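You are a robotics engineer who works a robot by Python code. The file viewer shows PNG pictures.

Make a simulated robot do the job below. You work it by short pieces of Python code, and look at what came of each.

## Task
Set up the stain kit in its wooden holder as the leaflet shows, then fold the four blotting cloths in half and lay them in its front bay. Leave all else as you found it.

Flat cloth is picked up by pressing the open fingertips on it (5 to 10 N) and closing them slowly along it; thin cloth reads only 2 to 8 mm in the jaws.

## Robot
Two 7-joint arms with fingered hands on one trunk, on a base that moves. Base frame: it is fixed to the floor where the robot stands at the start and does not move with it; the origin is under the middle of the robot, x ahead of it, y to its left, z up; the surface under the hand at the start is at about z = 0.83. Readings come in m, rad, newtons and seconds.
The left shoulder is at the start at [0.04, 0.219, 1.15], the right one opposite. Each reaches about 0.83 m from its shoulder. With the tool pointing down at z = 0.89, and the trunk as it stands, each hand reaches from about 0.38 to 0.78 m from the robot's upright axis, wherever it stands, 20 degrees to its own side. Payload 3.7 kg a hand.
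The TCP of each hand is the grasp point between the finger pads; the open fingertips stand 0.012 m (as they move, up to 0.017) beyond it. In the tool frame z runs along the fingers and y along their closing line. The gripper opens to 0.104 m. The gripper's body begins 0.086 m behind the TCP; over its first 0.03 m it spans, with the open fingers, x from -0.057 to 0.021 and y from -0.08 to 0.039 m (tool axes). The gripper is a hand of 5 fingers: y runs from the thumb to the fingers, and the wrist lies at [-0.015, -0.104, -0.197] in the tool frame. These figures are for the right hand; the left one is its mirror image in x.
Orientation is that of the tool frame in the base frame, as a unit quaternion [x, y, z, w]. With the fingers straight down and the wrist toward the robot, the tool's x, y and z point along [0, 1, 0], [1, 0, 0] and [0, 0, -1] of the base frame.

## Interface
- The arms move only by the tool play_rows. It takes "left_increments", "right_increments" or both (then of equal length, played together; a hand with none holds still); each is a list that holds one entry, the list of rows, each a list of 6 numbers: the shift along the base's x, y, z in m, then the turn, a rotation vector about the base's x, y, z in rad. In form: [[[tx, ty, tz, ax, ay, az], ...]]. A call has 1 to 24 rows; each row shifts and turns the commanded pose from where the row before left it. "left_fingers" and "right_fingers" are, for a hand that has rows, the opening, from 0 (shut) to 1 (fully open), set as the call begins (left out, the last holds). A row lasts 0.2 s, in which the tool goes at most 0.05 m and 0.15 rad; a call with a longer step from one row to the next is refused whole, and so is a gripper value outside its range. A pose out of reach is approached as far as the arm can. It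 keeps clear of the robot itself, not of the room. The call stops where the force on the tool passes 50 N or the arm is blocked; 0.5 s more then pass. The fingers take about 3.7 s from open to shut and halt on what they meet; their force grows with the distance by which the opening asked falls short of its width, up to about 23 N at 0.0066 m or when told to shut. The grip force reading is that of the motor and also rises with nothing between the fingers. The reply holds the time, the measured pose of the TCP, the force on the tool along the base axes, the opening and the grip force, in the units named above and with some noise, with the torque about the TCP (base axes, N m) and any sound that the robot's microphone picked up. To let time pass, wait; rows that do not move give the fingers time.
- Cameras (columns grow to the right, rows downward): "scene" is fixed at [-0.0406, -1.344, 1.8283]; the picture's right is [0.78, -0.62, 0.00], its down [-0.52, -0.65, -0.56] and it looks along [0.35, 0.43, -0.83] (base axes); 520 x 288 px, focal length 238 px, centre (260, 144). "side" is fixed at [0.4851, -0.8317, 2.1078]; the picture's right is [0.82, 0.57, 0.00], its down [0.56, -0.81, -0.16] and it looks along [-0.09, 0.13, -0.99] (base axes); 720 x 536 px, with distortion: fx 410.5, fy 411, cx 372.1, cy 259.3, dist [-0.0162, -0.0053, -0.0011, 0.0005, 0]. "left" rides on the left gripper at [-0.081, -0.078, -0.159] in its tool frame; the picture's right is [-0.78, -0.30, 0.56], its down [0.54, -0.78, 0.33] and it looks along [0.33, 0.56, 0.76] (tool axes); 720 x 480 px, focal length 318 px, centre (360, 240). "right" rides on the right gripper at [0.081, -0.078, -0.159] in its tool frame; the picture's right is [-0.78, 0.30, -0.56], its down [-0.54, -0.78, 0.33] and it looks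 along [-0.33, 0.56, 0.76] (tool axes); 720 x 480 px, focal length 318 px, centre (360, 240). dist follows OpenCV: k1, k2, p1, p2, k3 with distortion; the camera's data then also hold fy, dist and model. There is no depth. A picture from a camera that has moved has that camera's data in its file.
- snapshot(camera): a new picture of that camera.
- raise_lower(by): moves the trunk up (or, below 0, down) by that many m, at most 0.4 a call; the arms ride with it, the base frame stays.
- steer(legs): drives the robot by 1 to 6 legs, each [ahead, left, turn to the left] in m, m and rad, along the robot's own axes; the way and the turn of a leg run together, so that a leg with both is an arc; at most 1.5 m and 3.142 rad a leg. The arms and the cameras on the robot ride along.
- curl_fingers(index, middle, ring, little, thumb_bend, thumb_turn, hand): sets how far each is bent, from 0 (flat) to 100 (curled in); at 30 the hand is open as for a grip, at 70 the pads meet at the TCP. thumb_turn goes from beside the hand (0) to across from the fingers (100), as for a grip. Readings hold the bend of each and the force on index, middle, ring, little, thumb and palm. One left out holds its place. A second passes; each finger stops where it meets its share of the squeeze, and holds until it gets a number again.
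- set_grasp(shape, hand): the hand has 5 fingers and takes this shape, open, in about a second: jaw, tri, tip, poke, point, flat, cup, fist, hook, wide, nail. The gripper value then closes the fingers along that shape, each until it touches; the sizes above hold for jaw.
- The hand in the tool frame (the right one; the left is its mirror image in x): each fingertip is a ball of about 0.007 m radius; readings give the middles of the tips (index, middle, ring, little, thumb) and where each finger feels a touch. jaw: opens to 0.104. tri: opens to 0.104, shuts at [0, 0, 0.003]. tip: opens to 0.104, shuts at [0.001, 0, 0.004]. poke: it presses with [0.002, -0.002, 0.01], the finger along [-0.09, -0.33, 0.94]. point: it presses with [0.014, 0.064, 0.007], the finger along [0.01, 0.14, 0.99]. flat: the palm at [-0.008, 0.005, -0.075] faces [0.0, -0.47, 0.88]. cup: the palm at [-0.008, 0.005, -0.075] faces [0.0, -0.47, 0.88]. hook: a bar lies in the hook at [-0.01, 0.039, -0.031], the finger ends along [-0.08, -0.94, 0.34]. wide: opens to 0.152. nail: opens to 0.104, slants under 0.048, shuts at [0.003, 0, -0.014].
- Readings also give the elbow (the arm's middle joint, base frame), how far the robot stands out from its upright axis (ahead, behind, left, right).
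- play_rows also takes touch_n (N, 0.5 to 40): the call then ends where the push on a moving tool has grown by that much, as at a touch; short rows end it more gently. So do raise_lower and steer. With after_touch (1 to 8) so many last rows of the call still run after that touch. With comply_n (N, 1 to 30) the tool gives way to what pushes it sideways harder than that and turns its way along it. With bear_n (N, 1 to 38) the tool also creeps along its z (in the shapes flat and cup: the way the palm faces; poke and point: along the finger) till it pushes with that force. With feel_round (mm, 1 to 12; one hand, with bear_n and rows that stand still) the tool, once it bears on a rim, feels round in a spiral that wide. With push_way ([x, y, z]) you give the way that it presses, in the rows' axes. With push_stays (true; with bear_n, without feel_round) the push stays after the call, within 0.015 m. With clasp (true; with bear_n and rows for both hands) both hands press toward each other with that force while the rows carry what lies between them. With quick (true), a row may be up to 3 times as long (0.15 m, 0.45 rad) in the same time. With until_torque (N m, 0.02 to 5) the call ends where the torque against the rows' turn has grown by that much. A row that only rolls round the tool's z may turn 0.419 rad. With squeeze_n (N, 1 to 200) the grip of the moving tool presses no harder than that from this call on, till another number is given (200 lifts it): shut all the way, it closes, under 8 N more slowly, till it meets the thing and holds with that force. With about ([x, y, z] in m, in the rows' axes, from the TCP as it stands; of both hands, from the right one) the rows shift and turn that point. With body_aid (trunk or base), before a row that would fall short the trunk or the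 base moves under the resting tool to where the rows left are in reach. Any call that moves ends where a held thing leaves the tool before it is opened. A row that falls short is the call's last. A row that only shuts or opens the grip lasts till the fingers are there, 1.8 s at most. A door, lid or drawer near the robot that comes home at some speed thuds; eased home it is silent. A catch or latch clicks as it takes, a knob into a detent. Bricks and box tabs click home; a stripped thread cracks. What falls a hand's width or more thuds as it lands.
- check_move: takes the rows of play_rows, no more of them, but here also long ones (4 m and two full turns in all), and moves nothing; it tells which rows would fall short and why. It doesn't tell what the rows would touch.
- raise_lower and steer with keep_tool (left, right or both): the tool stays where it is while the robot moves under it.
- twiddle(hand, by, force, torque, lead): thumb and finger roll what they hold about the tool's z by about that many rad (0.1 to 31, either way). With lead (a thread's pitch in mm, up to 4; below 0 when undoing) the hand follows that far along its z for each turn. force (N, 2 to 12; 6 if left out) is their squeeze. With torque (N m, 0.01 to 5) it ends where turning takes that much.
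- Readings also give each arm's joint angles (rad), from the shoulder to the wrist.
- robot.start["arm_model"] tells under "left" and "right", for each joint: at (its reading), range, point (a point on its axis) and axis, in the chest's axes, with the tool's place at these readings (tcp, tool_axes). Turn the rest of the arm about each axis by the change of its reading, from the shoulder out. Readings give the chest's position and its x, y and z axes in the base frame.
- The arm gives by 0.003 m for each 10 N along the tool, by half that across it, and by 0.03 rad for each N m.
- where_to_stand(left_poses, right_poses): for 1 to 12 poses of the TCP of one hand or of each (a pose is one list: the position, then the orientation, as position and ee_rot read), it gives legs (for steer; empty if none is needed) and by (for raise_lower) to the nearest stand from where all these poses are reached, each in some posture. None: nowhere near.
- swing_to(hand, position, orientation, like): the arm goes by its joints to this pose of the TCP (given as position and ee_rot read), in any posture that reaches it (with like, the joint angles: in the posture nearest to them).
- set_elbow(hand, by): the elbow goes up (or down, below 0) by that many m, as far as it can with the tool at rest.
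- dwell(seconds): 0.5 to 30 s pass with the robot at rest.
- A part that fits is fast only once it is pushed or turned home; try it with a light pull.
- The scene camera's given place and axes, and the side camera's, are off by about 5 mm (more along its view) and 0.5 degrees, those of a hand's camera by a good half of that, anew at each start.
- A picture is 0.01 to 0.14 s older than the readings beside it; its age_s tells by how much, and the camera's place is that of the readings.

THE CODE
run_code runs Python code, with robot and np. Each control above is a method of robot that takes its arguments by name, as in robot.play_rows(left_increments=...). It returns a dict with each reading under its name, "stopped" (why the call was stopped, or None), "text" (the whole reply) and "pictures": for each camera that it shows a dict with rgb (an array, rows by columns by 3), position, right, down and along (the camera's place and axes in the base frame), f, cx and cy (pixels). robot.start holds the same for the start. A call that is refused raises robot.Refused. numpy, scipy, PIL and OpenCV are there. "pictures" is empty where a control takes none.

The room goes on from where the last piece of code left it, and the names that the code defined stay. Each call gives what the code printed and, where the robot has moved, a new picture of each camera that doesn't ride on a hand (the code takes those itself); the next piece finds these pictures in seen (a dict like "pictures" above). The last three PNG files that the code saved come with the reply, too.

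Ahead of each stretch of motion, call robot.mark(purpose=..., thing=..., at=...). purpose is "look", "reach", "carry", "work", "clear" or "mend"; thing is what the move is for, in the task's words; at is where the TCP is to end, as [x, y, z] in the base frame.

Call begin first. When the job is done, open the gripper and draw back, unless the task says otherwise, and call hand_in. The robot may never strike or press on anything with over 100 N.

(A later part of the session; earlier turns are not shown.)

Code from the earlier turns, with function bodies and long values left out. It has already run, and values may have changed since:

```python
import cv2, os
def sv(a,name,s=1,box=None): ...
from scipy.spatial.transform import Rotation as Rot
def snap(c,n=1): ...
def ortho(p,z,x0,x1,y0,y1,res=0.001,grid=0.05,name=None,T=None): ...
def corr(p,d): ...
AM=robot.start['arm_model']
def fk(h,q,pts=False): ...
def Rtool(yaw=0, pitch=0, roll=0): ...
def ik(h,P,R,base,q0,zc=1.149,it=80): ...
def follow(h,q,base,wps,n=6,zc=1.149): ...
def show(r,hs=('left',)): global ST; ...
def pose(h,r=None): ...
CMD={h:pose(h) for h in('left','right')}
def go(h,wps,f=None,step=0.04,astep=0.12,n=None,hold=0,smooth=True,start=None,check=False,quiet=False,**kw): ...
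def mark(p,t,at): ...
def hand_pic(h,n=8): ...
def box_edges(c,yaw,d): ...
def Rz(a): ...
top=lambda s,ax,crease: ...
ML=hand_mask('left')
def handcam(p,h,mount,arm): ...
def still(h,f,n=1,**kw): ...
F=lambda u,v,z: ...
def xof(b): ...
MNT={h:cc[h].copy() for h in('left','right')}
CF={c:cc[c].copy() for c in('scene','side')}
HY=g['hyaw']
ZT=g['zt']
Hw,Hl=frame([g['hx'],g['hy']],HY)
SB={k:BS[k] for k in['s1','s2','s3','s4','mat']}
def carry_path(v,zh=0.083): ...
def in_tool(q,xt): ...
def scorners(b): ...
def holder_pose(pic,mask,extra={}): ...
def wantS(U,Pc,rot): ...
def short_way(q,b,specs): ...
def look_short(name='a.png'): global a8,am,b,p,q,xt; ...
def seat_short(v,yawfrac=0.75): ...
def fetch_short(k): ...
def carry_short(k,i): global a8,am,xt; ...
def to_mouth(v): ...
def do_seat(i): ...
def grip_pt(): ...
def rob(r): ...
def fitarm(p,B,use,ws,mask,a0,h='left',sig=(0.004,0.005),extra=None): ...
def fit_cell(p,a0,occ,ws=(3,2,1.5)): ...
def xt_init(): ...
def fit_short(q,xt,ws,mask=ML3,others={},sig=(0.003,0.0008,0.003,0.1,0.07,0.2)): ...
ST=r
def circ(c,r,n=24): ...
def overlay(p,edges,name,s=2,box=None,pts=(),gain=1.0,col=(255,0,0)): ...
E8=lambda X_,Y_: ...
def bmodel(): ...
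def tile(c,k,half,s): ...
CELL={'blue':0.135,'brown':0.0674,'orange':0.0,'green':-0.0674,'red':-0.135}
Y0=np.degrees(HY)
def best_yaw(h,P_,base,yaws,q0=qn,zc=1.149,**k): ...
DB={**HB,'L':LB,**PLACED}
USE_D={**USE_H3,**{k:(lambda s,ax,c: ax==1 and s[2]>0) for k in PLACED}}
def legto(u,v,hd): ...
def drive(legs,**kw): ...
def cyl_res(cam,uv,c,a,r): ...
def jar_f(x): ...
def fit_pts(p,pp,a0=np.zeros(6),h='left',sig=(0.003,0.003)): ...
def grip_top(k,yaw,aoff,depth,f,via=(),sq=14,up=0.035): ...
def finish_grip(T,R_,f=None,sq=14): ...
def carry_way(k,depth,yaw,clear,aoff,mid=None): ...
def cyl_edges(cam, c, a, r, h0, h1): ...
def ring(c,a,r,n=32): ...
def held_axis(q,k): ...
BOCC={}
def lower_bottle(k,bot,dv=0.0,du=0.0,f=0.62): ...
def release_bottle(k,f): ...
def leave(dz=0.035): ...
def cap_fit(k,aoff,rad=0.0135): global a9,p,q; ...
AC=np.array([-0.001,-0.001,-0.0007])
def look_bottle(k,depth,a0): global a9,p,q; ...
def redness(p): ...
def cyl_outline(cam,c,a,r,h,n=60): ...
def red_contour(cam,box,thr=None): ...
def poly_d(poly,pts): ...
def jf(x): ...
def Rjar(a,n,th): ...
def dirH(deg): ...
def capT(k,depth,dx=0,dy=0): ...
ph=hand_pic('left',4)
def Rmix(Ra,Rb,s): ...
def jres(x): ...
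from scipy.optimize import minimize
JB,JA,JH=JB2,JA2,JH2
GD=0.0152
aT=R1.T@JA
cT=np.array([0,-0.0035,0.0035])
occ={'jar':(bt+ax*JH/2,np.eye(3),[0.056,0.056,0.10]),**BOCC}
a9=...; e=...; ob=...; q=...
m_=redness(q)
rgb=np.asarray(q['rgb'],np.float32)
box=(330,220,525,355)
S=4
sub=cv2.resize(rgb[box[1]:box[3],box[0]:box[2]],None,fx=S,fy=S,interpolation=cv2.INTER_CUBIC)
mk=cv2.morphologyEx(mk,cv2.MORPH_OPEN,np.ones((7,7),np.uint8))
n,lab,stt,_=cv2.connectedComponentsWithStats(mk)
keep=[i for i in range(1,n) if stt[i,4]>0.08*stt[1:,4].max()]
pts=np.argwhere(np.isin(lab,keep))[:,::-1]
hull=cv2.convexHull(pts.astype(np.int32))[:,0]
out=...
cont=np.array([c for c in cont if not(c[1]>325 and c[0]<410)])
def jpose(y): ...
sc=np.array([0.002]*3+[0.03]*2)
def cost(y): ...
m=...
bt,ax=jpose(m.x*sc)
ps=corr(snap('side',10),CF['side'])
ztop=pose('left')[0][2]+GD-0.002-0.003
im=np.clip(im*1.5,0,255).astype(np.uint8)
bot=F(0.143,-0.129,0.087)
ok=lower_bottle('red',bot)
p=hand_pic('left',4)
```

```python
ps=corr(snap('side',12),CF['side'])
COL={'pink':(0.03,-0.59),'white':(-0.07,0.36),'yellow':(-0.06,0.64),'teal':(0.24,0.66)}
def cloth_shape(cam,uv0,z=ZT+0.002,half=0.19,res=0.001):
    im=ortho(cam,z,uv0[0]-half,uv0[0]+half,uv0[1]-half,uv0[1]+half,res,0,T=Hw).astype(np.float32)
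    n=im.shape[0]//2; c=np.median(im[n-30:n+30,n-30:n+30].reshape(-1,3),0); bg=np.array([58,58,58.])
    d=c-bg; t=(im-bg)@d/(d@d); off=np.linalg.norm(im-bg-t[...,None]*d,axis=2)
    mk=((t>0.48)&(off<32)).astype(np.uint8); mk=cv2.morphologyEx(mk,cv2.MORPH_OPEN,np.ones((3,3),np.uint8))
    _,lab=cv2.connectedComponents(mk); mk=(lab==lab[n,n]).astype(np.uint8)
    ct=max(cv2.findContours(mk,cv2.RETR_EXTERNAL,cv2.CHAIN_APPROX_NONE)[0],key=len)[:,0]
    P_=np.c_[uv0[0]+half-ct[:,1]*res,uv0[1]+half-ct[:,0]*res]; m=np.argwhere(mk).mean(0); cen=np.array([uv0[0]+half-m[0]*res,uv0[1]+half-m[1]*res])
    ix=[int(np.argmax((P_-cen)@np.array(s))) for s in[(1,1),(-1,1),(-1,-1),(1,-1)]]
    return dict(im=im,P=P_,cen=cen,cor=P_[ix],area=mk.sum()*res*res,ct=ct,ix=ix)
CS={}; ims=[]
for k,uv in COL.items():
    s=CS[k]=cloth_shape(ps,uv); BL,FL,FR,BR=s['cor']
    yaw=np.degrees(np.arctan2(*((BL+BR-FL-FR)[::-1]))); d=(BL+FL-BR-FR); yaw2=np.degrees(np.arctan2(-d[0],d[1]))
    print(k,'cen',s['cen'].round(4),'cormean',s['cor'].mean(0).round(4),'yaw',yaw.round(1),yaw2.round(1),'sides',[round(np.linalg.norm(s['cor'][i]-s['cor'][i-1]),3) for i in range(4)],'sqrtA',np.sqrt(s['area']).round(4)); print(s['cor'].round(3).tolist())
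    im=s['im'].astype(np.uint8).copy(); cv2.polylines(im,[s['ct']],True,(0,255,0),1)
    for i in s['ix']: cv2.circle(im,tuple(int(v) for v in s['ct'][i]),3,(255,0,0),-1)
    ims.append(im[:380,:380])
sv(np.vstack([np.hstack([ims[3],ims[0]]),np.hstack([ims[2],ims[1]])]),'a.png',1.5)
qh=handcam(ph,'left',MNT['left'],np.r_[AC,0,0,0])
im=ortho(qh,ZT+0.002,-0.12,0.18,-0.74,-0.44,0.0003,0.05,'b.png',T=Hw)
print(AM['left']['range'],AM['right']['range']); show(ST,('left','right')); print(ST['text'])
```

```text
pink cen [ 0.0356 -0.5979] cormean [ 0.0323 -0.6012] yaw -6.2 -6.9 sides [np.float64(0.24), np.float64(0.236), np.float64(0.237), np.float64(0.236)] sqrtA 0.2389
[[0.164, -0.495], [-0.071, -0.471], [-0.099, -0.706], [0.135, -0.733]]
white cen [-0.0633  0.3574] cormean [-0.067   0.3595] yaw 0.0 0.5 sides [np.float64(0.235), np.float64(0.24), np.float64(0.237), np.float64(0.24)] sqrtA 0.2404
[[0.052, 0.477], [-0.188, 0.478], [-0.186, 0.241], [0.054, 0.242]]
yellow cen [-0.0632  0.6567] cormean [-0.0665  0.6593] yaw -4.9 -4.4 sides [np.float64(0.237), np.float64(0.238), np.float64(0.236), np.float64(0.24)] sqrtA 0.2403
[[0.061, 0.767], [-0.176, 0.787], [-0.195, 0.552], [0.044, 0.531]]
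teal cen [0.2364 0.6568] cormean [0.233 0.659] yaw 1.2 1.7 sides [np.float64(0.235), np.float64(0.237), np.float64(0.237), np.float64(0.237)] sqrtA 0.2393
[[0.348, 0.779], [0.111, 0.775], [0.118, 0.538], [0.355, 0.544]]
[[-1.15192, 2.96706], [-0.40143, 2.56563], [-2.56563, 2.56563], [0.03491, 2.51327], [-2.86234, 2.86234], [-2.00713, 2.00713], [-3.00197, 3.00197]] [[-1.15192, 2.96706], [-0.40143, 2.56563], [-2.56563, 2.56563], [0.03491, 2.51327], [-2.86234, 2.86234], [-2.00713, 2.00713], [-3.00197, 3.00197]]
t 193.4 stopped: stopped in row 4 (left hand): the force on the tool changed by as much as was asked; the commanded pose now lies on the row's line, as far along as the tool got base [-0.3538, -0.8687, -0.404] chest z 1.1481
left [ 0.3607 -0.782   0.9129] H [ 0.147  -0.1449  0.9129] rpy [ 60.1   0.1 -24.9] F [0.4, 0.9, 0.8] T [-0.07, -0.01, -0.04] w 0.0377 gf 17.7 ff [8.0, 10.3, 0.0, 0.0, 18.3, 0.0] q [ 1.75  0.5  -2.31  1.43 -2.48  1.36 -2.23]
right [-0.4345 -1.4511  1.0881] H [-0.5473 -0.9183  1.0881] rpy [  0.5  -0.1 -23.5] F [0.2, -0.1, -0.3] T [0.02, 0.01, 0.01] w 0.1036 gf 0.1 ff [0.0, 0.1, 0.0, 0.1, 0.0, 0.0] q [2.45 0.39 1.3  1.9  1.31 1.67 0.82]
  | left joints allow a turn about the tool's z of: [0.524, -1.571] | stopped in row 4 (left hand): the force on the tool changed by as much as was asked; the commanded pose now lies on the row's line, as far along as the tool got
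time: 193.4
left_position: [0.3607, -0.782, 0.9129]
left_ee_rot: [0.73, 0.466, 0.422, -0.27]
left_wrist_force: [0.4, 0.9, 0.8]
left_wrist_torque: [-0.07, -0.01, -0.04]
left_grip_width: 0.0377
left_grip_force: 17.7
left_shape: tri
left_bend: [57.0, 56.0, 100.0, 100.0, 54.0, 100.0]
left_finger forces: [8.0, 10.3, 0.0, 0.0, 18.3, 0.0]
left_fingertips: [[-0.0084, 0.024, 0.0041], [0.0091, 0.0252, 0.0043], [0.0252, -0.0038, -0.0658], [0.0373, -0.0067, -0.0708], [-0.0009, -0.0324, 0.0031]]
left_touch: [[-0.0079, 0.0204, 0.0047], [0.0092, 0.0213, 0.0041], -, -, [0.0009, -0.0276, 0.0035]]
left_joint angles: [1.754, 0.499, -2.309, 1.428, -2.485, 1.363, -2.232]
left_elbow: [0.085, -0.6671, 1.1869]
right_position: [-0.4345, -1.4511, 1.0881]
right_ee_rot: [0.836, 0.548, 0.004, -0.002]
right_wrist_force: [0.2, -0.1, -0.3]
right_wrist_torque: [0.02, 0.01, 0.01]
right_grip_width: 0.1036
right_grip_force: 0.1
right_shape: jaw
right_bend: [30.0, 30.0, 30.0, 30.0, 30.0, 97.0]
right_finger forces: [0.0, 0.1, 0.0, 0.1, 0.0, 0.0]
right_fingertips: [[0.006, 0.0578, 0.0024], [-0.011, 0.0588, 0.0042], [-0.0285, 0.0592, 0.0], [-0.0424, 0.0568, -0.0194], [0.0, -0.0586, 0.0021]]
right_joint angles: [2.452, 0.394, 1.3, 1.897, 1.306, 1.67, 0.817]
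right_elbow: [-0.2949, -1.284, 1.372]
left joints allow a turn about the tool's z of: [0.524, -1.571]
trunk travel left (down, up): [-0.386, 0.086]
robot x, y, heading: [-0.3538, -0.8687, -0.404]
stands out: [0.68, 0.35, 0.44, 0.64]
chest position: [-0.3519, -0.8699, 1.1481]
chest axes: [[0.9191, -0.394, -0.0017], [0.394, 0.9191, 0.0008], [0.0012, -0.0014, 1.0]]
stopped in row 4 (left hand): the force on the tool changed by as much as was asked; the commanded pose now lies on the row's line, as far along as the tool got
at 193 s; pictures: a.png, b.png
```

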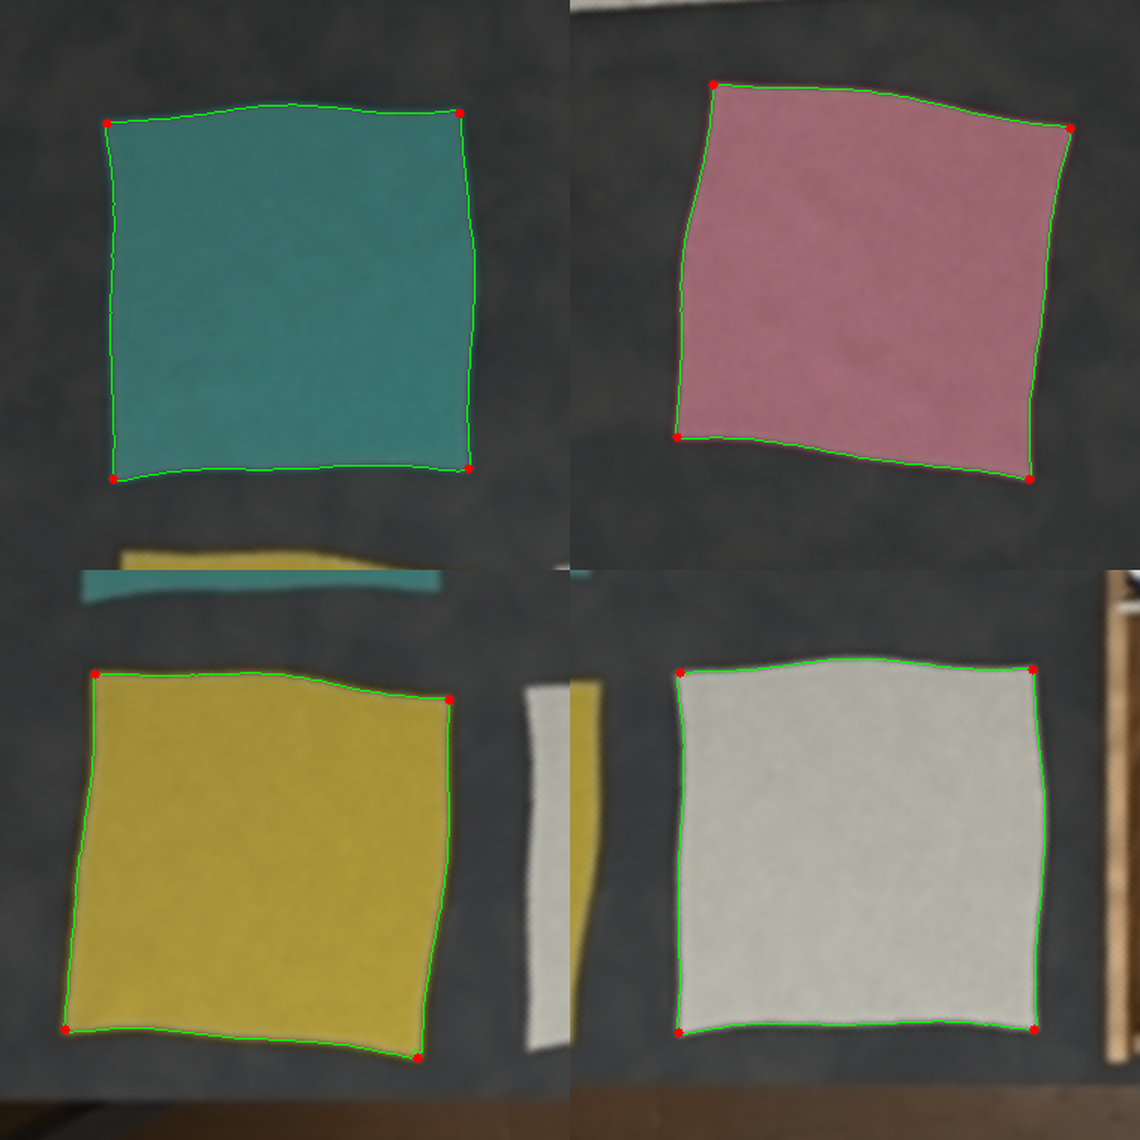

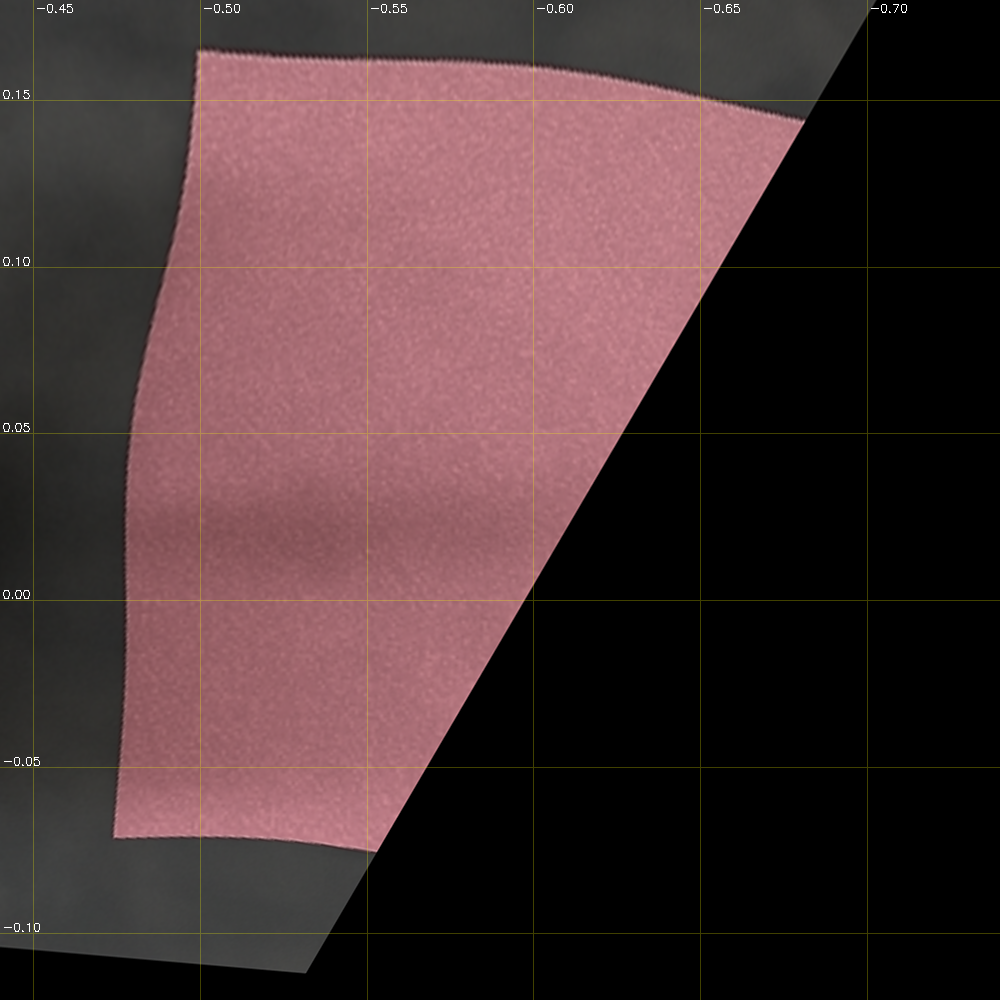

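```python
R00=Rtool()
def E(ax,deg): return Rot.from_euler(ax,deg,degrees=True).as_matrix()
ROLL,TOE,HS=7.0,4.0,0.093
def pair(u,v,z,yaw=0,pitch=0,s=None):
    """pinch line centre in holder frame (z over table), yaw rel. holder, pitch; -> poses of both hands"""
    s=HS if s is None else s; c=F(u,v,z); Ry=E('z',Y0+yaw); out={}
    for h,sg in(('left',1),('right',-1)):
        out[h]=(c+Ry@[0,sg*s,0],Ry@E('y',-pitch)@E('z',-sg*TOE)@E('x',-sg*ROLL)@R00)
    return out
def basew(u,v,hd): w=F(u,v,0); return [w[0],w[1],HY+np.radians(hd)]
bs=ST['robot x, y, heading']
qn=np.array([1.72,0.36,-1.82,1.6,-2.09,1.44,-1.42])
def test(base,seq,q0=None):
    for h in('left','right'):
        qq=qn if q0 is None else q0[h]
        qq=ik(h,*seq[0][1][h],base,qq)[0]
        for o in follow(h,qq,base,[(k,w[h]) for k,w in seq]): print(h,o[0],o[1].round(2),round(o[2],4),round(o[3],2),(Hl(o[4])-[0,0,ZT]).round(2))
test(bs,[('hover',pair(0.034,-0.6,0.1,-6.5,1)),('pinch',pair(0.034,-0.6,0.01,-6.5,1)),('lift',pair(0.0,-0.58,0.18,-6.5,10))])
pp=pair(0.034,-0.6,0.1,-6.5,1); CMD['right']=pose('right')
go('right',[(F(-0.3,-0.85,0.25),Rtool(-20)),pp['right']],step=0.1,astep=0.3,check=True)
for b in[(-0.55,0.15,0),(-0.52,0.17,0),(-0.56,0.0,0)]:
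    print(b); test(basew(*b),[('carry',pair(0.07,0,0.18,0,20)),('touch',pair(0.08,0,0.1,0,20)),('laid',pair(0.0,0,0.022,0,25)),('front',pair(-0.125,0,0.022,0,22)),('up',pair(-0.15,0,0.1,0,15)),('white',pair(-0.065,0.358,0.1,0,1)),('wp',pair(-0.065,0.358,0.01,0,1))])
```

```text
left hover [ 1.63  0.17 -1.8   1.27 -2.08  1.07 -1.72] 0.0 0.58 [-0.14 -0.17  0.34]
left pinch [ 1.47  0.14 -1.86  1.18 -2.23  0.96 -1.65] 0.0 0.54 [-0.14 -0.19  0.29]
left lift [ 1.81  0.28 -1.81  1.61 -2.18  1.21 -1.52] 0.0 0.57 [-0.14 -0.14  0.4 ]
right hover [ 1.54  0.69 -1.65  1.27 -1.74  0.82 -2.67] 0.0 0.33 [-0.37 -0.8   0.32]
right pinch [ 1.4   0.64 -1.71  1.18 -1.79  0.63 -2.66] 0.0 0.34 [-0.36 -0.79  0.28]
right lift [ 1.69  0.86 -1.67  1.63 -1.92  0.83 -2.4 ] 0.0 0.42 [-0.41 -0.83  0.36]
8 every row is in reach
right fingertips at the last pose, as now bent (base frame): [[0.219, -1.31, 0.92], [0.217, -1.326, 0.917], [0.214, -1.343, 0.919], [0.209, -1.36, 0.936], [0.103, -1.294, 0.918]]
(-0.55, 0.15, 0)
left carry [ 1.78  0.16 -1.87  1.47 -2.37  1.04 -1.53] 0.0 0.49 [-0.2   0.4   0.39]
left touch [ 1.63  0.13 -1.93  1.38 -2.54  0.97 -1.44] 0.0 0.32 [-0.19  0.39  0.34]
left laid [ 1.57  0.08 -2.16  1.64 -2.84  1.18 -1.  ] 0.0007 0.02 [-0.19  0.38  0.32]
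left front [ 1.64 -0.01 -2.24  2.01 -2.77  1.51 -0.77] 0.0 0.02 [-0.19  0.35  0.34]
left up [ 1.85  0.06 -2.05  2.16 -2.45  1.45 -0.86] 0.0 0.15 [-0.2   0.37  0.41]
left white [ 1.62  1.29 -1.75  1.99 -2.    0.87 -2.3 ] 0.0 0.21 [-0.4   0.67  0.33]
left wp [ 1.23  1.23 -1.59  1.91 -2.25  0.73 -2.21] 0.0 0.53 [-0.4   0.66  0.29]
right carry [ 1.59  0.99 -1.61  1.73 -2.28  0.77 -2.14] 0.0 0.59 [-0.32 -0.32  0.33]
right touch [ 1.36  0.95 -1.55  1.65 -2.48  0.66 -2.06] 0.0 0.38 [-0.31 -0.31  0.29]
right laid [ 0.41  0.9  -0.67  1.9  -2.84  0.74 -2.24] 0.0069 0.02 [-0.41 -0.31  0.15]
right front [-0.21  0.74 -0.11  2.3  -2.84  0.91 -2.55] 0.0039 0.02 [-0.54 -0.28  0.1 ]
right up [ 0.06  1.2  -0.24  2.48 -2.59  1.11 -2.16] 0.0 0.03 [-0.48 -0.36  0.21]
right white [ 1.53  0.08 -1.65  1.63 -2.28  1.36 -1.52] 0.0 0.05 [-0.19 -0.07  0.32]
right wp [ 1.5   0.02 -1.91  1.55 -2.36  1.15 -1.34] 0.0 0.43 [-0.2  -0.06  0.3 ]
(-0.52, 0.17, 0)
left carry [ 1.81  0.12 -1.88  1.55 -2.37  1.11 -1.44] 0.0 0.49 [-0.17  0.41  0.4 ]
left touch [ 1.65  0.09 -1.95  1.47 -2.54  1.05 -1.35] 0.0 0.32 [-0.16  0.4   0.35]
left laid [ 1.57  0.02 -2.16  1.69 -2.83  1.28 -0.96] 0.0 0.04 [-0.16  0.38  0.32]
left front [ 1.65 -0.12 -2.24  2.03 -2.7   1.58 -0.69] 0.0 0.05 [-0.17  0.34  0.34]
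left up [ 1.89 -0.06 -2.04  2.18 -2.38  1.5  -0.76] 0.0 0.22 [-0.18  0.35  0.42]
left white [ 1.63  1.32 -1.78  2.13 -2.09  0.91 -2.18] 0.0 0.12 [-0.38  0.69  0.33]
left wp [ 1.17  1.27 -1.56  2.04 -2.36  0.79 -2.09] 0.0 0.39 [-0.38  0.69  0.28]
right carry [ 1.55  1.11 -1.55  1.84 -2.28  0.78 -2.16] 0.0 0.58 [-0.32 -0.32  0.33]
right touch [ 1.3   1.06 -1.49  1.76 -2.5   0.68 -2.07] 0.0 0.36 [-0.31 -0.31  0.29]
right laid [ 0.23  0.94 -0.5   1.99 -2.84  0.72 -2.29] 0.0044 0.02 [-0.42 -0.3   0.15]
right front [-0.4   0.82  0.01  2.36 -2.84  0.81 -2.5 ] 0.0007 0.02 [-0.55 -0.28  0.12]
right up [-0.38  1.19  0.19  2.49 -2.55  1.04 -2.23] 0.0256 0.02 [-0.51 -0.34  0.22]
right white [ 1.51  0.15 -1.63  1.8  -2.32  1.44 -1.45] 0.0241 0.02 [-0.17 -0.07  0.31]
right wp [ 1.52  0.09 -1.93  1.72 -2.4   1.21 -1.25] 0.0 0.46 [-0.16 -0.06  0.31]
(-0.56, 0.0, 0)
left carry [ 1.67  0.6  -1.72  1.68 -2.43  0.96 -1.78] 0.0 0.43 [-0.25  0.38  0.35]
left touch [ 1.49  0.57 -1.72  1.59 -2.63  0.88 -1.7 ] 0.0 0.24 [-0.25  0.38  0.3 ]
left laid [ 1.51  0.58 -2.09  1.87 -2.84  1.04 -1.15] 0.0414 0.02 [-0.25  0.38  0.3 ]
left front [ 1.84  0.31 -2.55  2.28 -2.84  1.36 -0.58] 0.0431 0.02 [-0.22  0.31  0.39]
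left up [ 1.64  0.74 -1.95  2.44 -2.73  1.4  -1.26] 0.0272 0.02 [-0.27  0.42  0.34]
left white [ 1.44  1.44 -1.55  1.63 -1.57  0.8  -2.98] 0.0004 0.02 [-0.46  0.53  0.32]
left wp [ 1.12  1.37 -1.45  1.55 -1.61  0.58 -2.98] 0.0013 0.02 [-0.45  0.53  0.3 ]
right carry [ 1.67  0.61 -1.71  1.68 -2.43  0.96 -1.78] 0.0 0.43 [-0.25 -0.38  0.35]
right touch [ 1.48  0.58 -1.71  1.6  -2.63  0.88 -1.71] 0.0 0.24 [-0.25 -0.37  0.3 ]
right laid [ 1.46  0.62 -2.03  1.88 -2.84  1.04 -1.2 ] 0.0432 0.02 [-0.25 -0.39  0.29]
right front [ 1.83  0.33 -2.55  2.28 -2.84  1.36 -0.59] 0.0464 0.02 [-0.22 -0.31  0.39]
right up [ 1.62  0.76 -1.94  2.45 -2.74  1.39 -1.28] 0.0306 0.02 [-0.28 -0.42  0.34]
right white [ 1.57 -0.38 -1.73  0.96 -2.13  1.22 -1.62] 0.0377 0.02 [-0.23 -0.08  0.33]
right wp [ 1.32 -0.38 -1.73  0.85 -2.37  1.15 -1.62] 0.0562 0.02 [-0.24 -0.08  0.26]
at 193 s; pictures: scene, side
```

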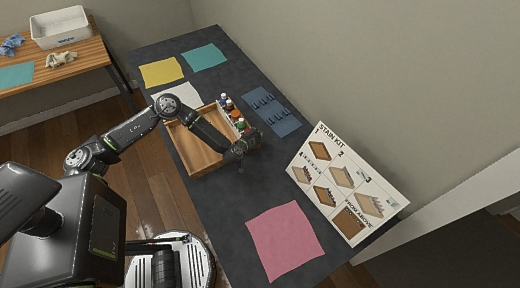

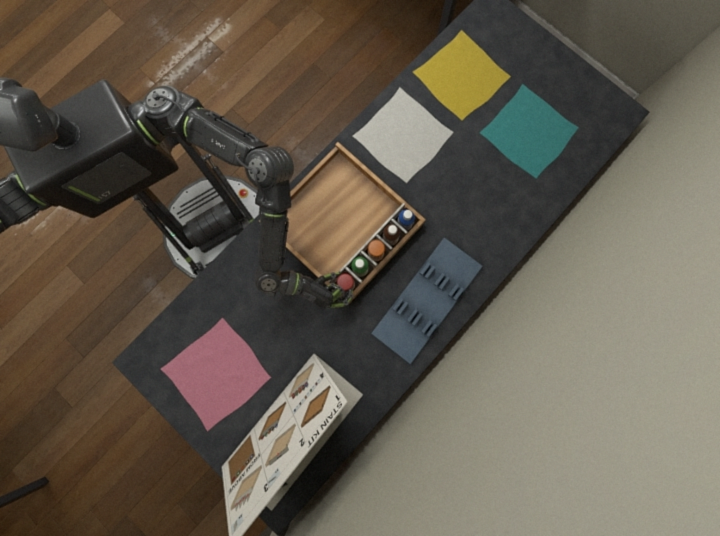

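```python
lo,hi=np.array(AM['left']['range']).T
rng=np.random.default_rng(1)
def sols(h,P,R,base,N=40,zc=1.149):
    out=[]
    for i in range(N):
        q_,e,m,el=ik(h,P,R,base,lo+(hi-lo)*rng.uniform(0.1,0.9,7),zc,it=70)
        if e<1e-3 and not any(np.abs(q_-o[0]).max()<0.35 for o in out):
            p_,r_=fk(h,q_); 
            Rb=E('z',np.degrees(base[2]))
            if Rot.from_matrix(Rb@r_@R.T).magnitude()<0.01: out.append((q_,m,el))
    return sorted(out,key=lambda o:-o[1])
b=basew(-0.6,0,0)
for nm,pp in[('pinch',pair(0.0,0,0.01,0,1)),('laid',pair(0.0,0,0.022,0,25)),('front',pair(-0.125,0,0.022,0,22))]:
    print(nm)
    for o in sols('right',*pp['right'],b): print('  ',o[0].round(2),round(o[1],2),(Hl(o[2])-[0,0,ZT]).round(2))
```

```text
pinch
   [ 1.22  0.53 -1.45  1.46  0.78 -0.99  1.07] 0.93 [-0.29 -0.36  0.24]
   [ 1.5   0.51 -1.88  1.46  0.91 -0.79  1.3 ] 0.68 [-0.28 -0.35  0.3 ]
   [ 0.72  0.24 -0.59  1.46  0.37 -1.32  0.54] 0.64 [-0.34 -0.28  0.11]
   [ 1.5   0.51 -1.89  1.46 -2.23  0.79 -1.84] 0.63 [-0.28 -0.35  0.31]
   [ 1.11  0.51 -1.29  1.46 -2.42  1.06 -2.16] 0.44 [-0.3  -0.36  0.21]
   [ 0.6  -0.05 -0.19  1.46  0.08 -1.39  0.2 ] 0.35 [-0.37 -0.2   0.08]
laid
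   [ 1.01  0.62 -1.39  1.7   0.07 -0.94  1.41] 0.81 [-0.33 -0.38  0.19]
   [ 0.7   0.51 -0.95  1.7   0.04 -0.96  1.03] 0.81 [-0.37 -0.36  0.12]
   [ 0.47  0.27 -0.55  1.7   0.   -0.97  0.61] 0.67 [-0.41 -0.29  0.06]
   [ 0.35  0.01 -0.26  1.7  -0.03 -0.97  0.24] 0.41 [-0.43 -0.21  0.04]
front
   [ 1.01  0.77 -1.56  2.15 -0.01 -1.24  1.58] 0.37 [-0.36 -0.42  0.2 ]
   [ 0.62  0.7  -1.11  2.15 -0.05 -1.23  1.25] 0.37 [-0.41 -0.41  0.13]
   [ 0.19  0.36 -0.57  2.15 -0.09 -1.19  0.68] 0.37 [-0.49 -0.32  0.04]
   [ 0.03  0.   -0.29  2.15 -0.11 -1.15  0.22] 0.37 [-0.53 -0.21  0.01]
at 193 s; pictures: none, as the robot has not moved
```

```python
def sim_swing(h,qa,qb,base,n=12,pr=True):
    Rb=E('z',np.degrees(base[2])); o=np.array([base[0],base[1],1.149]); sg=1 if h=='right' else -1
    out=[]
    for s in np.linspace(0,1,n+1):
        p_,r_,Ps,As=fk(h,qa+(qb-qa)*s,True); P_=o+Rb@p_; Rr=Rb@r_
        out.append((P_,P_+Rr@[sg*0.081,-0.078,-0.159],o+Rb@Ps[5],o+Rb@Ps[3]))
    A,B=out[0][0],out[-1][0]; d=(B-A)/np.linalg.norm(B-A)
    dev=[np.linalg.norm(w[0]-(A+np.clip((w[0]-A)@d,0,np.linalg.norm(B-A))*d)) for w in out]
    if pr:
        for w,dv in zip(out,dev): print('  tcp',(Hl(w[0])-[0,0,ZT]).round(2),'cam',(Hl(w[1])-[0,0,ZT]).round(2),'wr',(Hl(w[2])-[0,0,ZT]).round(2),'el',(Hl(w[3])-[0,0,ZT]).round(2),round(dv,2))
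    return max(dev),min(w[0][2] for w in out)-min(A[2],B[2])
qN=np.array([1.3,0.53,-1.55,1.46,0.8,-0.95,1.12])
pp=pair(0.02,-0.6,0.12,-6.5,1)
qr=ik('right',*pp['right'],bs,qN)[0]; print(qr.round(2))
print(sim_swing('right',np.array(ST['right_joint angles']),qr,bs))
print(follow('right',np.array(ST['right_joint angles']),bs,[('a',(F(-0.3,-0.85,0.25),Rtool(-20))),('b',pp['right'])],n=12))
P0,R0=pose('left'); Pr=P0-0.06*R0[:,2]+[0,0,0.03]
qa=ik('left',Pr,R0,bs,np.array(ST['left_joint angles']))[0]; ql=ik('left',*pp['left'],bs,qN)[0]; print(qa.round(2),ql.round(2))
print(sim_swing('left',qa,ql,bs))
print(robot.start['left_joint angles'],robot.start['right_joint angles'])
```

```text
[ 1.4   0.73 -1.36  1.35  1.26 -0.99  0.47]
  tcp [-0.55 -0.91  0.27] cam [-0.6  -0.82  0.43] wr [-0.66 -0.9   0.47] el [-0.43 -0.73  0.55] 0.0
  tcp [-0.67 -0.95  0.31] cam [-0.63 -0.82  0.45] wr [-0.68 -0.88  0.52] el [-0.42 -0.74  0.54] 0.13
  tcp [-0.77 -0.95  0.39] cam [-0.66 -0.81  0.48] wr [-0.68 -0.86  0.58] el [-0.41 -0.75  0.52] 0.25
  tcp [-0.83 -0.91  0.52] cam [-0.68 -0.8   0.53] wr [-0.66 -0.83  0.63] el [-0.4  -0.76  0.5 ] 0.38
  tcp [-0.83 -0.86  0.67] cam [-0.67 -0.77  0.59] wr [-0.61 -0.8   0.68] el [-0.39 -0.76  0.49] 0.49
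  tcp [-0.75 -0.78  0.8 ] cam [-0.63 -0.74  0.65] wr [-0.55 -0.77  0.71] el [-0.38 -0.77  0.47] 0.58
  tcp [-0.6  -0.71  0.9 ] cam [-0.56 -0.7   0.7 ] wr [-0.47 -0.75  0.72] el [-0.38 -0.78  0.44] 0.66
  tcp [-0.41 -0.65  0.91] cam [-0.47 -0.67  0.73] wr [-0.38 -0.73  0.71] el [-0.37 -0.78  0.42] 0.71
  tcp [-0.22 -0.61  0.85] cam [-0.35 -0.64  0.72] wr [-0.29 -0.71  0.67] el [-0.37 -0.79  0.4 ] 0.69
  tcp [-0.06 -0.59  0.71] cam [-0.24 -0.62  0.66] wr [-0.21 -0.71  0.61] el [-0.37 -0.79  0.37] 0.58
  tcp [ 0.05 -0.6   0.52] cam [-0.15 -0.61  0.56] wr [-0.15 -0.71  0.52] el [-0.37 -0.8   0.35] 0.41
  tcp [ 0.07 -0.64  0.31] cam [-0.08 -0.61  0.43] wr [-0.11 -0.71  0.42] el [-0.37 -0.8   0.32] 0.21
  tcp [ 0.01 -0.69  0.12] cam [-0.07 -0.63  0.29] wr [-0.1  -0.73  0.31] el [-0.38 -0.8   0.29] 0.0
(np.float64(0.7068413921850688), np.float64(0.0))
[('a', array([ 2.2889, -0.1832,  1.8022,  2.0337,  1.5926,  1.3769,  1.2555]), np.float64(3.5571561302006606e-16), np.float64(0.21818152577289274), array([-0.1674, -1.1414,  1.3545])), ('b', array([ 1.97  , -0.3814,  2.3468,  1.3534,  1.7877,  0.8987,  1.8457]), np.float64(0.0024903506728814946), np.float64(0.020000000000000018), array([-0.1036, -1.0969,  1.2539]))]
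[ 1.84  0.41 -2.23  1.45 -2.38  1.48 -2.32] [ 1.46  0.2  -1.46  1.34  0.85 -1.31  1.31]
  tcp [ 0.13 -0.19  0.15] cam [ 0.01 -0.34  0.16] wr [-0.02 -0.32  0.26] el [-0.14 -0.09  0.4 ] 0.0
  tcp [ 0.1  -0.28  0.09] cam [-0.01 -0.41  0.19] wr [-0.02 -0.34  0.27] el [-0.14 -0.1   0.39] 0.06
  tcp [ 0.05 -0.37  0.06] cam [-0.01 -0.45  0.23] wr [-0.03 -0.35  0.27] el [-0.14 -0.11  0.38] 0.08
  tcp [ 0.   -0.47  0.08] cam [ 0.01 -0.47  0.27] wr [-0.03 -0.37  0.27] el [-0.14 -0.11  0.37] 0.06
  tcp [-0.02 -0.55  0.13] cam [ 0.03 -0.46  0.29] wr [-0.04 -0.38  0.28] el [-0.14 -0.12  0.36] 0.06
  tcp [-0.01 -0.6   0.19] cam [ 0.05 -0.44  0.28] wr [-0.04 -0.39  0.28] el [-0.14 -0.13  0.36] 0.12
  tcp [ 0.01 -0.62  0.25] cam [ 0.05 -0.42  0.25] wr [-0.05 -0.4   0.28] el [-0.14 -0.13  0.35] 0.17
  tcp [ 0.06 -0.61  0.28] cam [ 0.03 -0.43  0.22] wr [-0.05 -0.41  0.29] el [-0.14 -0.14  0.34] 0.19
  tcp [ 0.09 -0.59  0.28] cam [-0.02 -0.45  0.2 ] wr [-0.06 -0.42  0.29] el [-0.14 -0.14  0.33] 0.19
  tcp [ 0.11 -0.56  0.25] cam [-0.06 -0.48  0.2 ] wr [-0.06 -0.43  0.3 ] el [-0.14 -0.15  0.32] 0.16
  tcp [ 0.11 -0.54  0.2 ] cam [-0.08 -0.52  0.23] wr [-0.06 -0.44  0.3 ] el [-0.14 -0.15  0.31] 0.12
  tcp [ 0.08 -0.52  0.16] cam [-0.08 -0.54  0.27] wr [-0.07 -0.44  0.31] el [-0.14 -0.16  0.31] 0.06
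  tcp [ 0.03 -0.51  0.12] cam [-0.06 -0.55  0.29] wr [-0.07 -0.45  0.31] el [-0.14 -0.17  0.3 ] 0.0
(np.float64(0.19173305289512393), np.float64(-0.060947875469612334))
[1.765, 0.024, -1.491, 1.56, -2.023, 1.623, -1.635] [2.452, 0.391, 1.3, 1.904, 1.306, 1.67, 0.813]
at 193 s; pictures: none, as the robot has not moved
```

```python
def selfmotion(h,q0,sg,n=80,ds=0.08):
    q_=np.array(q0,float); p0,r0=fk(h,q_); prev=None; out=[]
    for i in range(n):
        for k in range(4):
            p_,r_,Ps,As=fk(h,q_,True); J=np.vstack([np.cross(As,p_-Ps).T,As.T])
            q_=q_+np.linalg.pinv(J)@np.r_[p0-p_,Rot.from_matrix(r0@r_.T).as_rotvec()]
        nv=np.linalg.svd(J)[2][-1]
        if prev is None: nv*=sg*np.sign(nv[2])
        elif nv@prev<0: nv=-nv
        prev=nv; out.append((q_.copy(),Ps[3].copy())); q_=q_+ds*nv
    return out
for sg in(1,-1):
    print('dir',sg)
    for q_,el in selfmotion('right',ST['right_joint angles'],sg)[::6]: print(q_.round(2),round(min((q_-lo).min(),(hi-q_).min()),2),el.round(2))
print(fk('right',np.array(ST['right_joint angles']))[0])
pp=pair(-0.06,-0.6,0.2,-6.5,1)
for o in sols('right',*pp['right'],bs,N=80): print('  ',o[0].round(2),round(o[1],2),(Hl(o[2])-[0,0,ZT]).round(2),np.round(sim_swing('right',np.array(ST['right_joint angles']),o[0],bs,pr=False),2))
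```

```text
dir 1
[2.45 0.39 1.3  1.9  1.31 1.67 0.82] 0.34 [ 0.22 -0.36  0.23]
[2.74 0.34 1.42 1.9  1.11 1.39 0.92] 0.23 [ 0.15 -0.34  0.27]
[3.02 0.31 1.54 1.9  0.88 1.15 1.08] -0.05 [ 0.07 -0.33  0.3 ]
[3.27 0.32 1.66 1.9  0.6  0.98 1.3 ] -0.3 [ 0.   -0.33  0.29]
[3.49 0.35 1.75 1.9  0.3  0.88 1.56] -0.53 [-0.06 -0.34  0.28]
[ 3.7   0.39  1.84  1.9  -0.02  0.85  1.84] -0.73 [-0.11 -0.35  0.25]
[ 3.91  0.45  1.91  1.9  -0.34  0.89  2.11] -0.94 [-0.15 -0.37  0.21]
[ 4.14  0.53  1.98  1.9  -0.64  0.99  2.37] -1.17 [-0.18 -0.39  0.15]
[ 4.4   0.63  2.03  1.9  -0.9   1.18  2.58] -1.43 [-0.19 -0.42  0.09]
[ 4.7   0.75  2.04  1.9  -1.12  1.41  2.73] -1.73 [-0.18 -0.44  0.01]
[ 5.02  0.86  2.01  1.9  -1.3   1.67  2.83] -2.06 [-0.15 -0.47 -0.05]
[ 5.38  0.95  1.92  1.9  -1.46  1.92  2.87] -2.41 [-0.1  -0.49 -0.1 ]
[ 5.75  1.01  1.78  1.9  -1.6   2.14  2.89] -2.78 [-0.04 -0.5  -0.13]
[ 6.12  1.03  1.62  1.9  -1.75  2.35  2.86] -3.15 [ 0.01 -0.5  -0.14]
dir -1
[2.45 0.39 1.3  1.9  1.31 1.67 0.82] 0.34 [ 0.22 -0.36  0.23]
[2.16 0.48 1.2  1.9  1.49 1.97 0.76] 0.04 [ 0.26 -0.38  0.16]
[1.86 0.59 1.13 1.9  1.68 2.26 0.77] -0.26 [ 0.28 -0.41  0.08]
[1.58 0.7  1.1  1.9  1.93 2.53 0.86] -0.52 [ 0.27 -0.44  0.01]
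[1.35 0.79 1.11 1.9  2.23 2.71 1.06] -0.7 [ 0.25 -0.45 -0.04]
[1.18 0.85 1.13 1.9  2.57 2.8  1.33] -0.79 [ 0.22 -0.47 -0.07]
[1.05 0.89 1.15 1.9  2.92 2.84 1.63] -0.83 [ 0.2  -0.47 -0.08]
[0.92 0.92 1.18 1.9  3.27 2.84 1.93] -0.84 [ 0.18 -0.48 -0.1 ]
[0.79 0.95 1.22 1.9  3.61 2.82 2.23] -0.81 [ 0.16 -0.49 -0.11]
[0.6  0.98 1.29 1.9  3.94 2.75 2.5 ] -1.08 [ 0.13 -0.49 -0.13]
[0.33 1.02 1.4  1.9  4.23 2.62 2.71] -1.37 [ 0.09 -0.5  -0.14]
[-0.    1.04  1.55  1.9   4.45  2.44  2.83] -1.59 [ 0.04 -0.5  -0.14]
[-0.37  1.02  1.71  1.9   4.62  2.24  2.88] -1.75 [-0.02 -0.5  -0.14]
[-0.74  0.98  1.86  1.9   4.76  2.02  2.88] -1.9 [-0.07 -0.49 -0.11]
[ 0.1514 -0.564  -0.0572]
   [ 1.63  0.97 -1.46  1.71  1.38 -1.1   0.61] 0.8 [-0.45 -0.84  0.35] [0.7 0. ]
   [ 1.23  0.87 -0.89  1.71  1.18 -1.37  0.52] 0.64 [-0.43 -0.83  0.27] [0.65 0.  ]
   [ 1.72  0.97 -1.57  1.71 -1.73  1.05 -2.53] 0.48 [-0.45 -0.84  0.36] [0.59 0.  ]
   [ 1.38  0.93 -1.11  1.71 -1.88  1.26 -2.58] 0.42 [-0.44 -0.84  0.3 ] [0.54 0.  ]
   [ 1.    0.66 -0.48  1.71  0.96 -1.62  0.38] 0.39 [-0.4  -0.79  0.21] [0.61 0.  ]
   [-0.87  2.32  0.77  1.71 -1.4   0.65 -2.53] 0.25 [-0.45 -0.81  0.47] [0.52 0.  ]
   [-0.81  2.37  0.67  1.71  1.81 -0.58  0.59] 0.2 [-0.45 -0.8   0.48] [0.6 0. ]
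   [ 0.89  0.32 -0.08  1.71  0.6  -1.89  0.11] 0.12 [-0.36 -0.71  0.16] [0.57 0.  ]
   [ 2.33 -0.38  2.47  1.71  1.65  0.94  1.71] 0.02 [-0.32 -0.51  0.52] [0.1 0. ]
at 193 s; pictures: none, as the robot has not moved
```

```python
P0,R0=CMD['left']; Pr=P0-0.05*R0[:,2]+[0,0,0.075]
mark('clear','red jar',Pr)
r=still('left',0.58); BOCC['red']=(F(0.1433,CELL['red'],0.009+0.047),Rz(HY),[0.055,0.055,0.098])
r=go('left',[(P0+[0,0,0.012]-0.008*R0[:,2],R0),(Pr,R0)],step=0.03)
PH=pair(-0.03,-0.595,0.17,-6.5,1)
ql=ik('left',*PH['left'],bs,qN)[0]; print(ql.round(2))
print(sim_swing('left',np.array(ST['left_joint angles']),ql,bs))
```

```text
t 194.7 stopped: None base [-0.3538, -0.8687, -0.404] chest z 1.1482
left [ 0.3605 -0.7819  0.9128] H [ 0.1468 -0.1449  0.9128] rpy [ 60.1   0.1 -24.9] F [0.5, 0.2, -0.3] T [-0.02, 0.0, 0.01] w 0.0622 gf 0.1 ff [0.0, 0.1, 0.0, 0.0, 0.0, 0.1] q [ 1.75  0.5  -2.31  1.43 -2.48  1.36 -2.23]
  | left joints allow a turn about the tool's z of: [0.524, -1.571]
t 196.2 stopped: None base [-0.3538, -0.8687, -0.404] chest z 1.1482
left [ 0.3413 -0.8214  1.0131] H [ 0.1332 -0.1867  1.0131] rpy [ 60.    0.  -24.9] F [0.3, 0.3, -0.6] T [0.0, -0.07, -0.01] w 0.0622 gf 0.0 ff [0.0, 0.1, 0.0, 0.0, 0.0, 0.0] q [ 1.94  0.46 -2.23  1.5  -2.33  1.48 -2.37]
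  | left joints allow a turn about the tool's z of: [0.524, -1.571]
   err [-0.0012 -0.0001  0.0003] [-0.0024  0.0005 -0.0003]
[ 1.61  0.24 -1.51  1.55  0.97 -1.42  1.46]
  tcp [ 0.13 -0.18  0.2 ] cam [ 0.   -0.33  0.21] wr [-0.02 -0.31  0.31] el [-0.15 -0.08  0.42] 0.0
  tcp [ 0.1  -0.27  0.13] cam [-0.01 -0.4   0.23] wr [-0.02 -0.32  0.31] el [-0.15 -0.08  0.42] 0.06
  tcp [ 0.04 -0.37  0.1 ] cam [-0.02 -0.44  0.28] wr [-0.03 -0.34  0.31] el [-0.15 -0.09  0.41] 0.08
  tcp [-0.01 -0.47  0.12] cam [-0.01 -0.46  0.32] wr [-0.04 -0.36  0.31] el [-0.15 -0.1   0.4 ] 0.05
  tcp [-0.03 -0.54  0.18] cam [ 0.02 -0.45  0.34] wr [-0.05 -0.37  0.32] el [-0.14 -0.1   0.4 ] 0.05
  tcp [-0.04 -0.59  0.25] cam [ 0.03 -0.43  0.33] wr [-0.06 -0.38  0.32] el [-0.14 -0.11  0.39] 0.12
  tcp [-0.01 -0.61  0.3 ] cam [ 0.03 -0.42  0.3 ] wr [-0.07 -0.39  0.33] el [-0.14 -0.12  0.38] 0.17
  tcp [ 0.03 -0.6   0.33] cam [-0.   -0.43  0.26] wr [-0.08 -0.41  0.33] el [-0.14 -0.12  0.38] 0.2
  tcp [ 0.06 -0.59  0.33] cam [-0.05 -0.45  0.24] wr [-0.09 -0.42  0.34] el [-0.14 -0.13  0.37] 0.19
  tcp [ 0.07 -0.56  0.3 ] cam [-0.1  -0.48  0.25] wr [-0.1  -0.42  0.34] el [-0.14 -0.13  0.36] 0.17
  tcp [ 0.07 -0.54  0.25] cam [-0.12 -0.51  0.28] wr [-0.1  -0.43  0.35] el [-0.14 -0.14  0.36] 0.12
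  tcp [ 0.03 -0.52  0.21] cam [-0.13 -0.54  0.32] wr [-0.11 -0.44  0.36] el [-0.14 -0.15  0.35] 0.07
  tcp [-0.02 -0.5   0.17] cam [-0.11 -0.55  0.34] wr [-0.12 -0.44  0.36] el [-0.14 -0.15  0.34] 0.0
(np.float64(0.19568756568691403), np.float64(-0.06604474112917524))
at 196 s; pictures: scene, side
```

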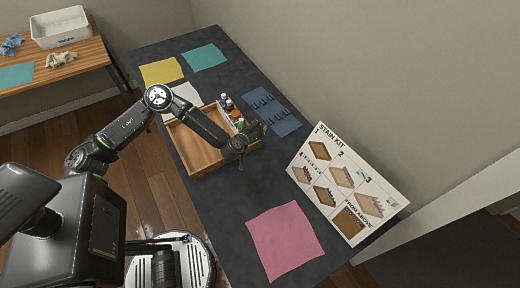

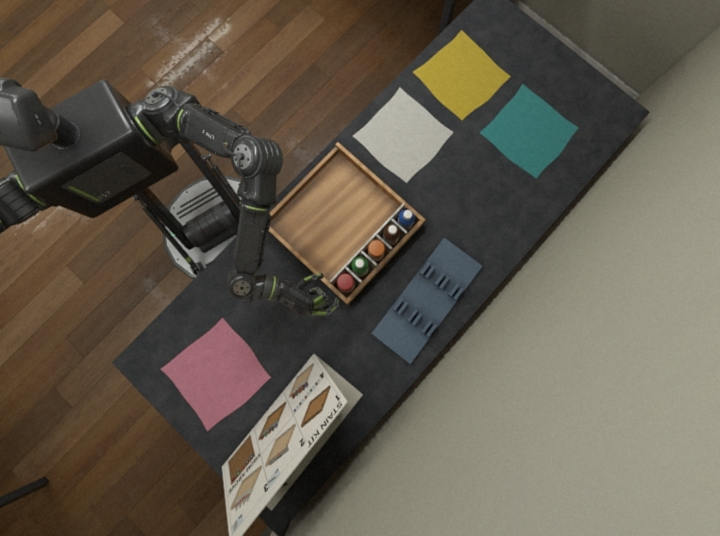

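```python
qa=np.array(ST['left_joint angles'])
for u_ in(-0.03,0.0,0.03):
    for z_ in(0.11,0.13,0.15):
        PH=pair(u_,-0.598,z_,-6.5,1); ql=ik('left',*PH['left'],bs,qN)[0]; ql2=ik('left',*PH['left'],bs,[1.7,0.2,-1.9,1.4,0.9,-1.1,1.5])[0]
        print(u_,z_,ql.round(2),np.round(sim_swing('left',qa,ql,bs,n=30,pr=False),3),ql2.round(2),np.round(sim_swing('left',qa,ql2,bs,n=30,pr=False),3))
```

```text
-0.03 0.11 [ 1.45  0.23 -1.5   1.54  0.81 -1.39  1.47] [ 0.208 -0.018] [ 1.54  0.24 -1.63  1.54  0.89 -1.32  1.54] [ 0.194 -0.018]
-0.03 0.13 [ 1.5   0.24 -1.51  1.55  0.86 -1.4   1.47] [ 0.204 -0.034] [ 1.59  0.24 -1.63  1.55  0.94 -1.33  1.53] [ 0.19  -0.033]
-0.03 0.15 [ 1.55  0.24 -1.51  1.55  0.92 -1.41  1.47] [ 0.2  -0.05] [ 1.64  0.24 -1.63  1.55  0.99 -1.34  1.52] [ 0.188 -0.049]
0.0 0.11 [ 1.44  0.22 -1.48  1.43  0.82 -1.34  1.38] [ 0.211 -0.016] [ 1.53  0.22 -1.61  1.43  0.91 -1.26  1.44] [ 0.195 -0.016]
0.0 0.13 [ 1.49  0.22 -1.48  1.43  0.87 -1.35  1.37] [ 0.207 -0.032] [ 1.58  0.23 -1.61  1.43  0.95 -1.28  1.43] [ 0.191 -0.031]
0.0 0.15 [ 1.54  0.22 -1.48  1.43  0.91 -1.36  1.37] [ 0.203 -0.048] [ 1.62  0.23 -1.61  1.43  1.   -1.29  1.42] [ 0.189 -0.048]
0.03 0.11 [ 1.43  0.2  -1.45  1.3   0.83 -1.28  1.28] [ 0.215 -0.013] [ 1.52  0.2  -1.59  1.3   0.92 -1.21  1.34] [ 0.198 -0.013]
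0.03 0.13 [ 1.48  0.2  -1.45  1.3   0.87 -1.3   1.27] [ 0.211 -0.029] [ 1.56  0.2  -1.59  1.3   0.97 -1.23  1.33] [ 0.194 -0.029]
0.03 0.15 [ 1.52  0.2  -1.46  1.3   0.92 -1.32  1.27] [ 0.207 -0.046] [ 1.6   0.2  -1.59  1.3   1.01 -1.24  1.32] [ 0.191 -0.046]
at 196 s; pictures: none, as the robot has not moved
```

```python
def swing(h,P,R,like):
    r=robot.swing_to(hand=h,position=[float(v) for v in P],orientation=[float(v) for v in Rot.from_matrix(R).as_quat()],like=[float(v) for v in like])
    show(r,(h,)); CMD[h]=(np.array(P),R) if not r['stopped'] else pose(h,r); return r
PH=pair(0.0,-0.598,0.13,-6.5,1); ql=ik('left',*PH['left'],bs,[1.7,0.2,-1.9,1.4,0.9,-1.1,1.5])[0]
mark('reach','pink blotting cloth',pair(0.034,-0.6,0.01,-6.5,1)['left'][0])
try: r=swing('left',*PH['left'],ql)
except robot.Refused as e: print('refused',e)
```

```text
t 201.0 stopped: None base [-0.3538, -0.8687, -0.404] chest z 1.1474
left [ 0.1753 -1.1199  0.9499] H [ 0.0104 -0.5054  0.9499] rpy [ -7.1  -1.  -18.3] F [0.0, 0.6, 0.1] T [-0.08, 0.03, -0.04] w 0.0622 gf 0.1 ff [0.0, 0.0, 0.0, 0.1, 0.0, 0.0] q [ 1.54  0.25 -1.55  1.46  0.92 -1.32  1.42]
at 201 s; pictures: scene, side
```

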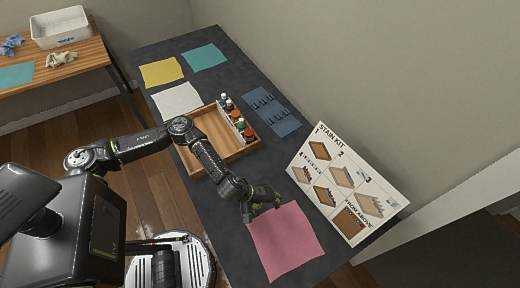

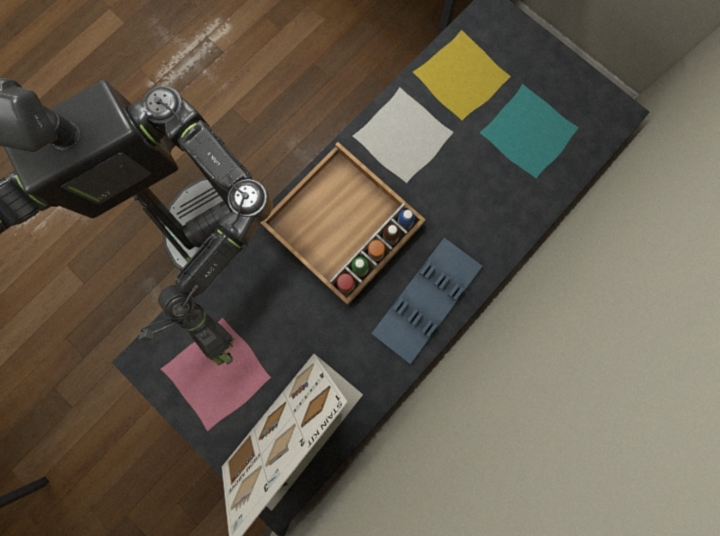

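```python
PR_=pair(-0.02,-0.63,0.15,-6.5,1)['right']; qr=ik('right',*PR_,bs,qN)[0]; print(qr.round(2),Hl(PR_[0]))
mark('reach','pink blotting cloth',pair(0.034,-0.6,0.01,-6.5,1)['right'][0])
try: r=swing('right',*PR_,qr)
except robot.Refused as e: print('refused',e)
```

```text
[ 1.45  0.89 -1.35  1.49  1.33 -1.03  0.44] [-0.0305 -0.7224  0.9697]
refused it found no way there; nothing moved
at 201 s; pictures: scene, side
```

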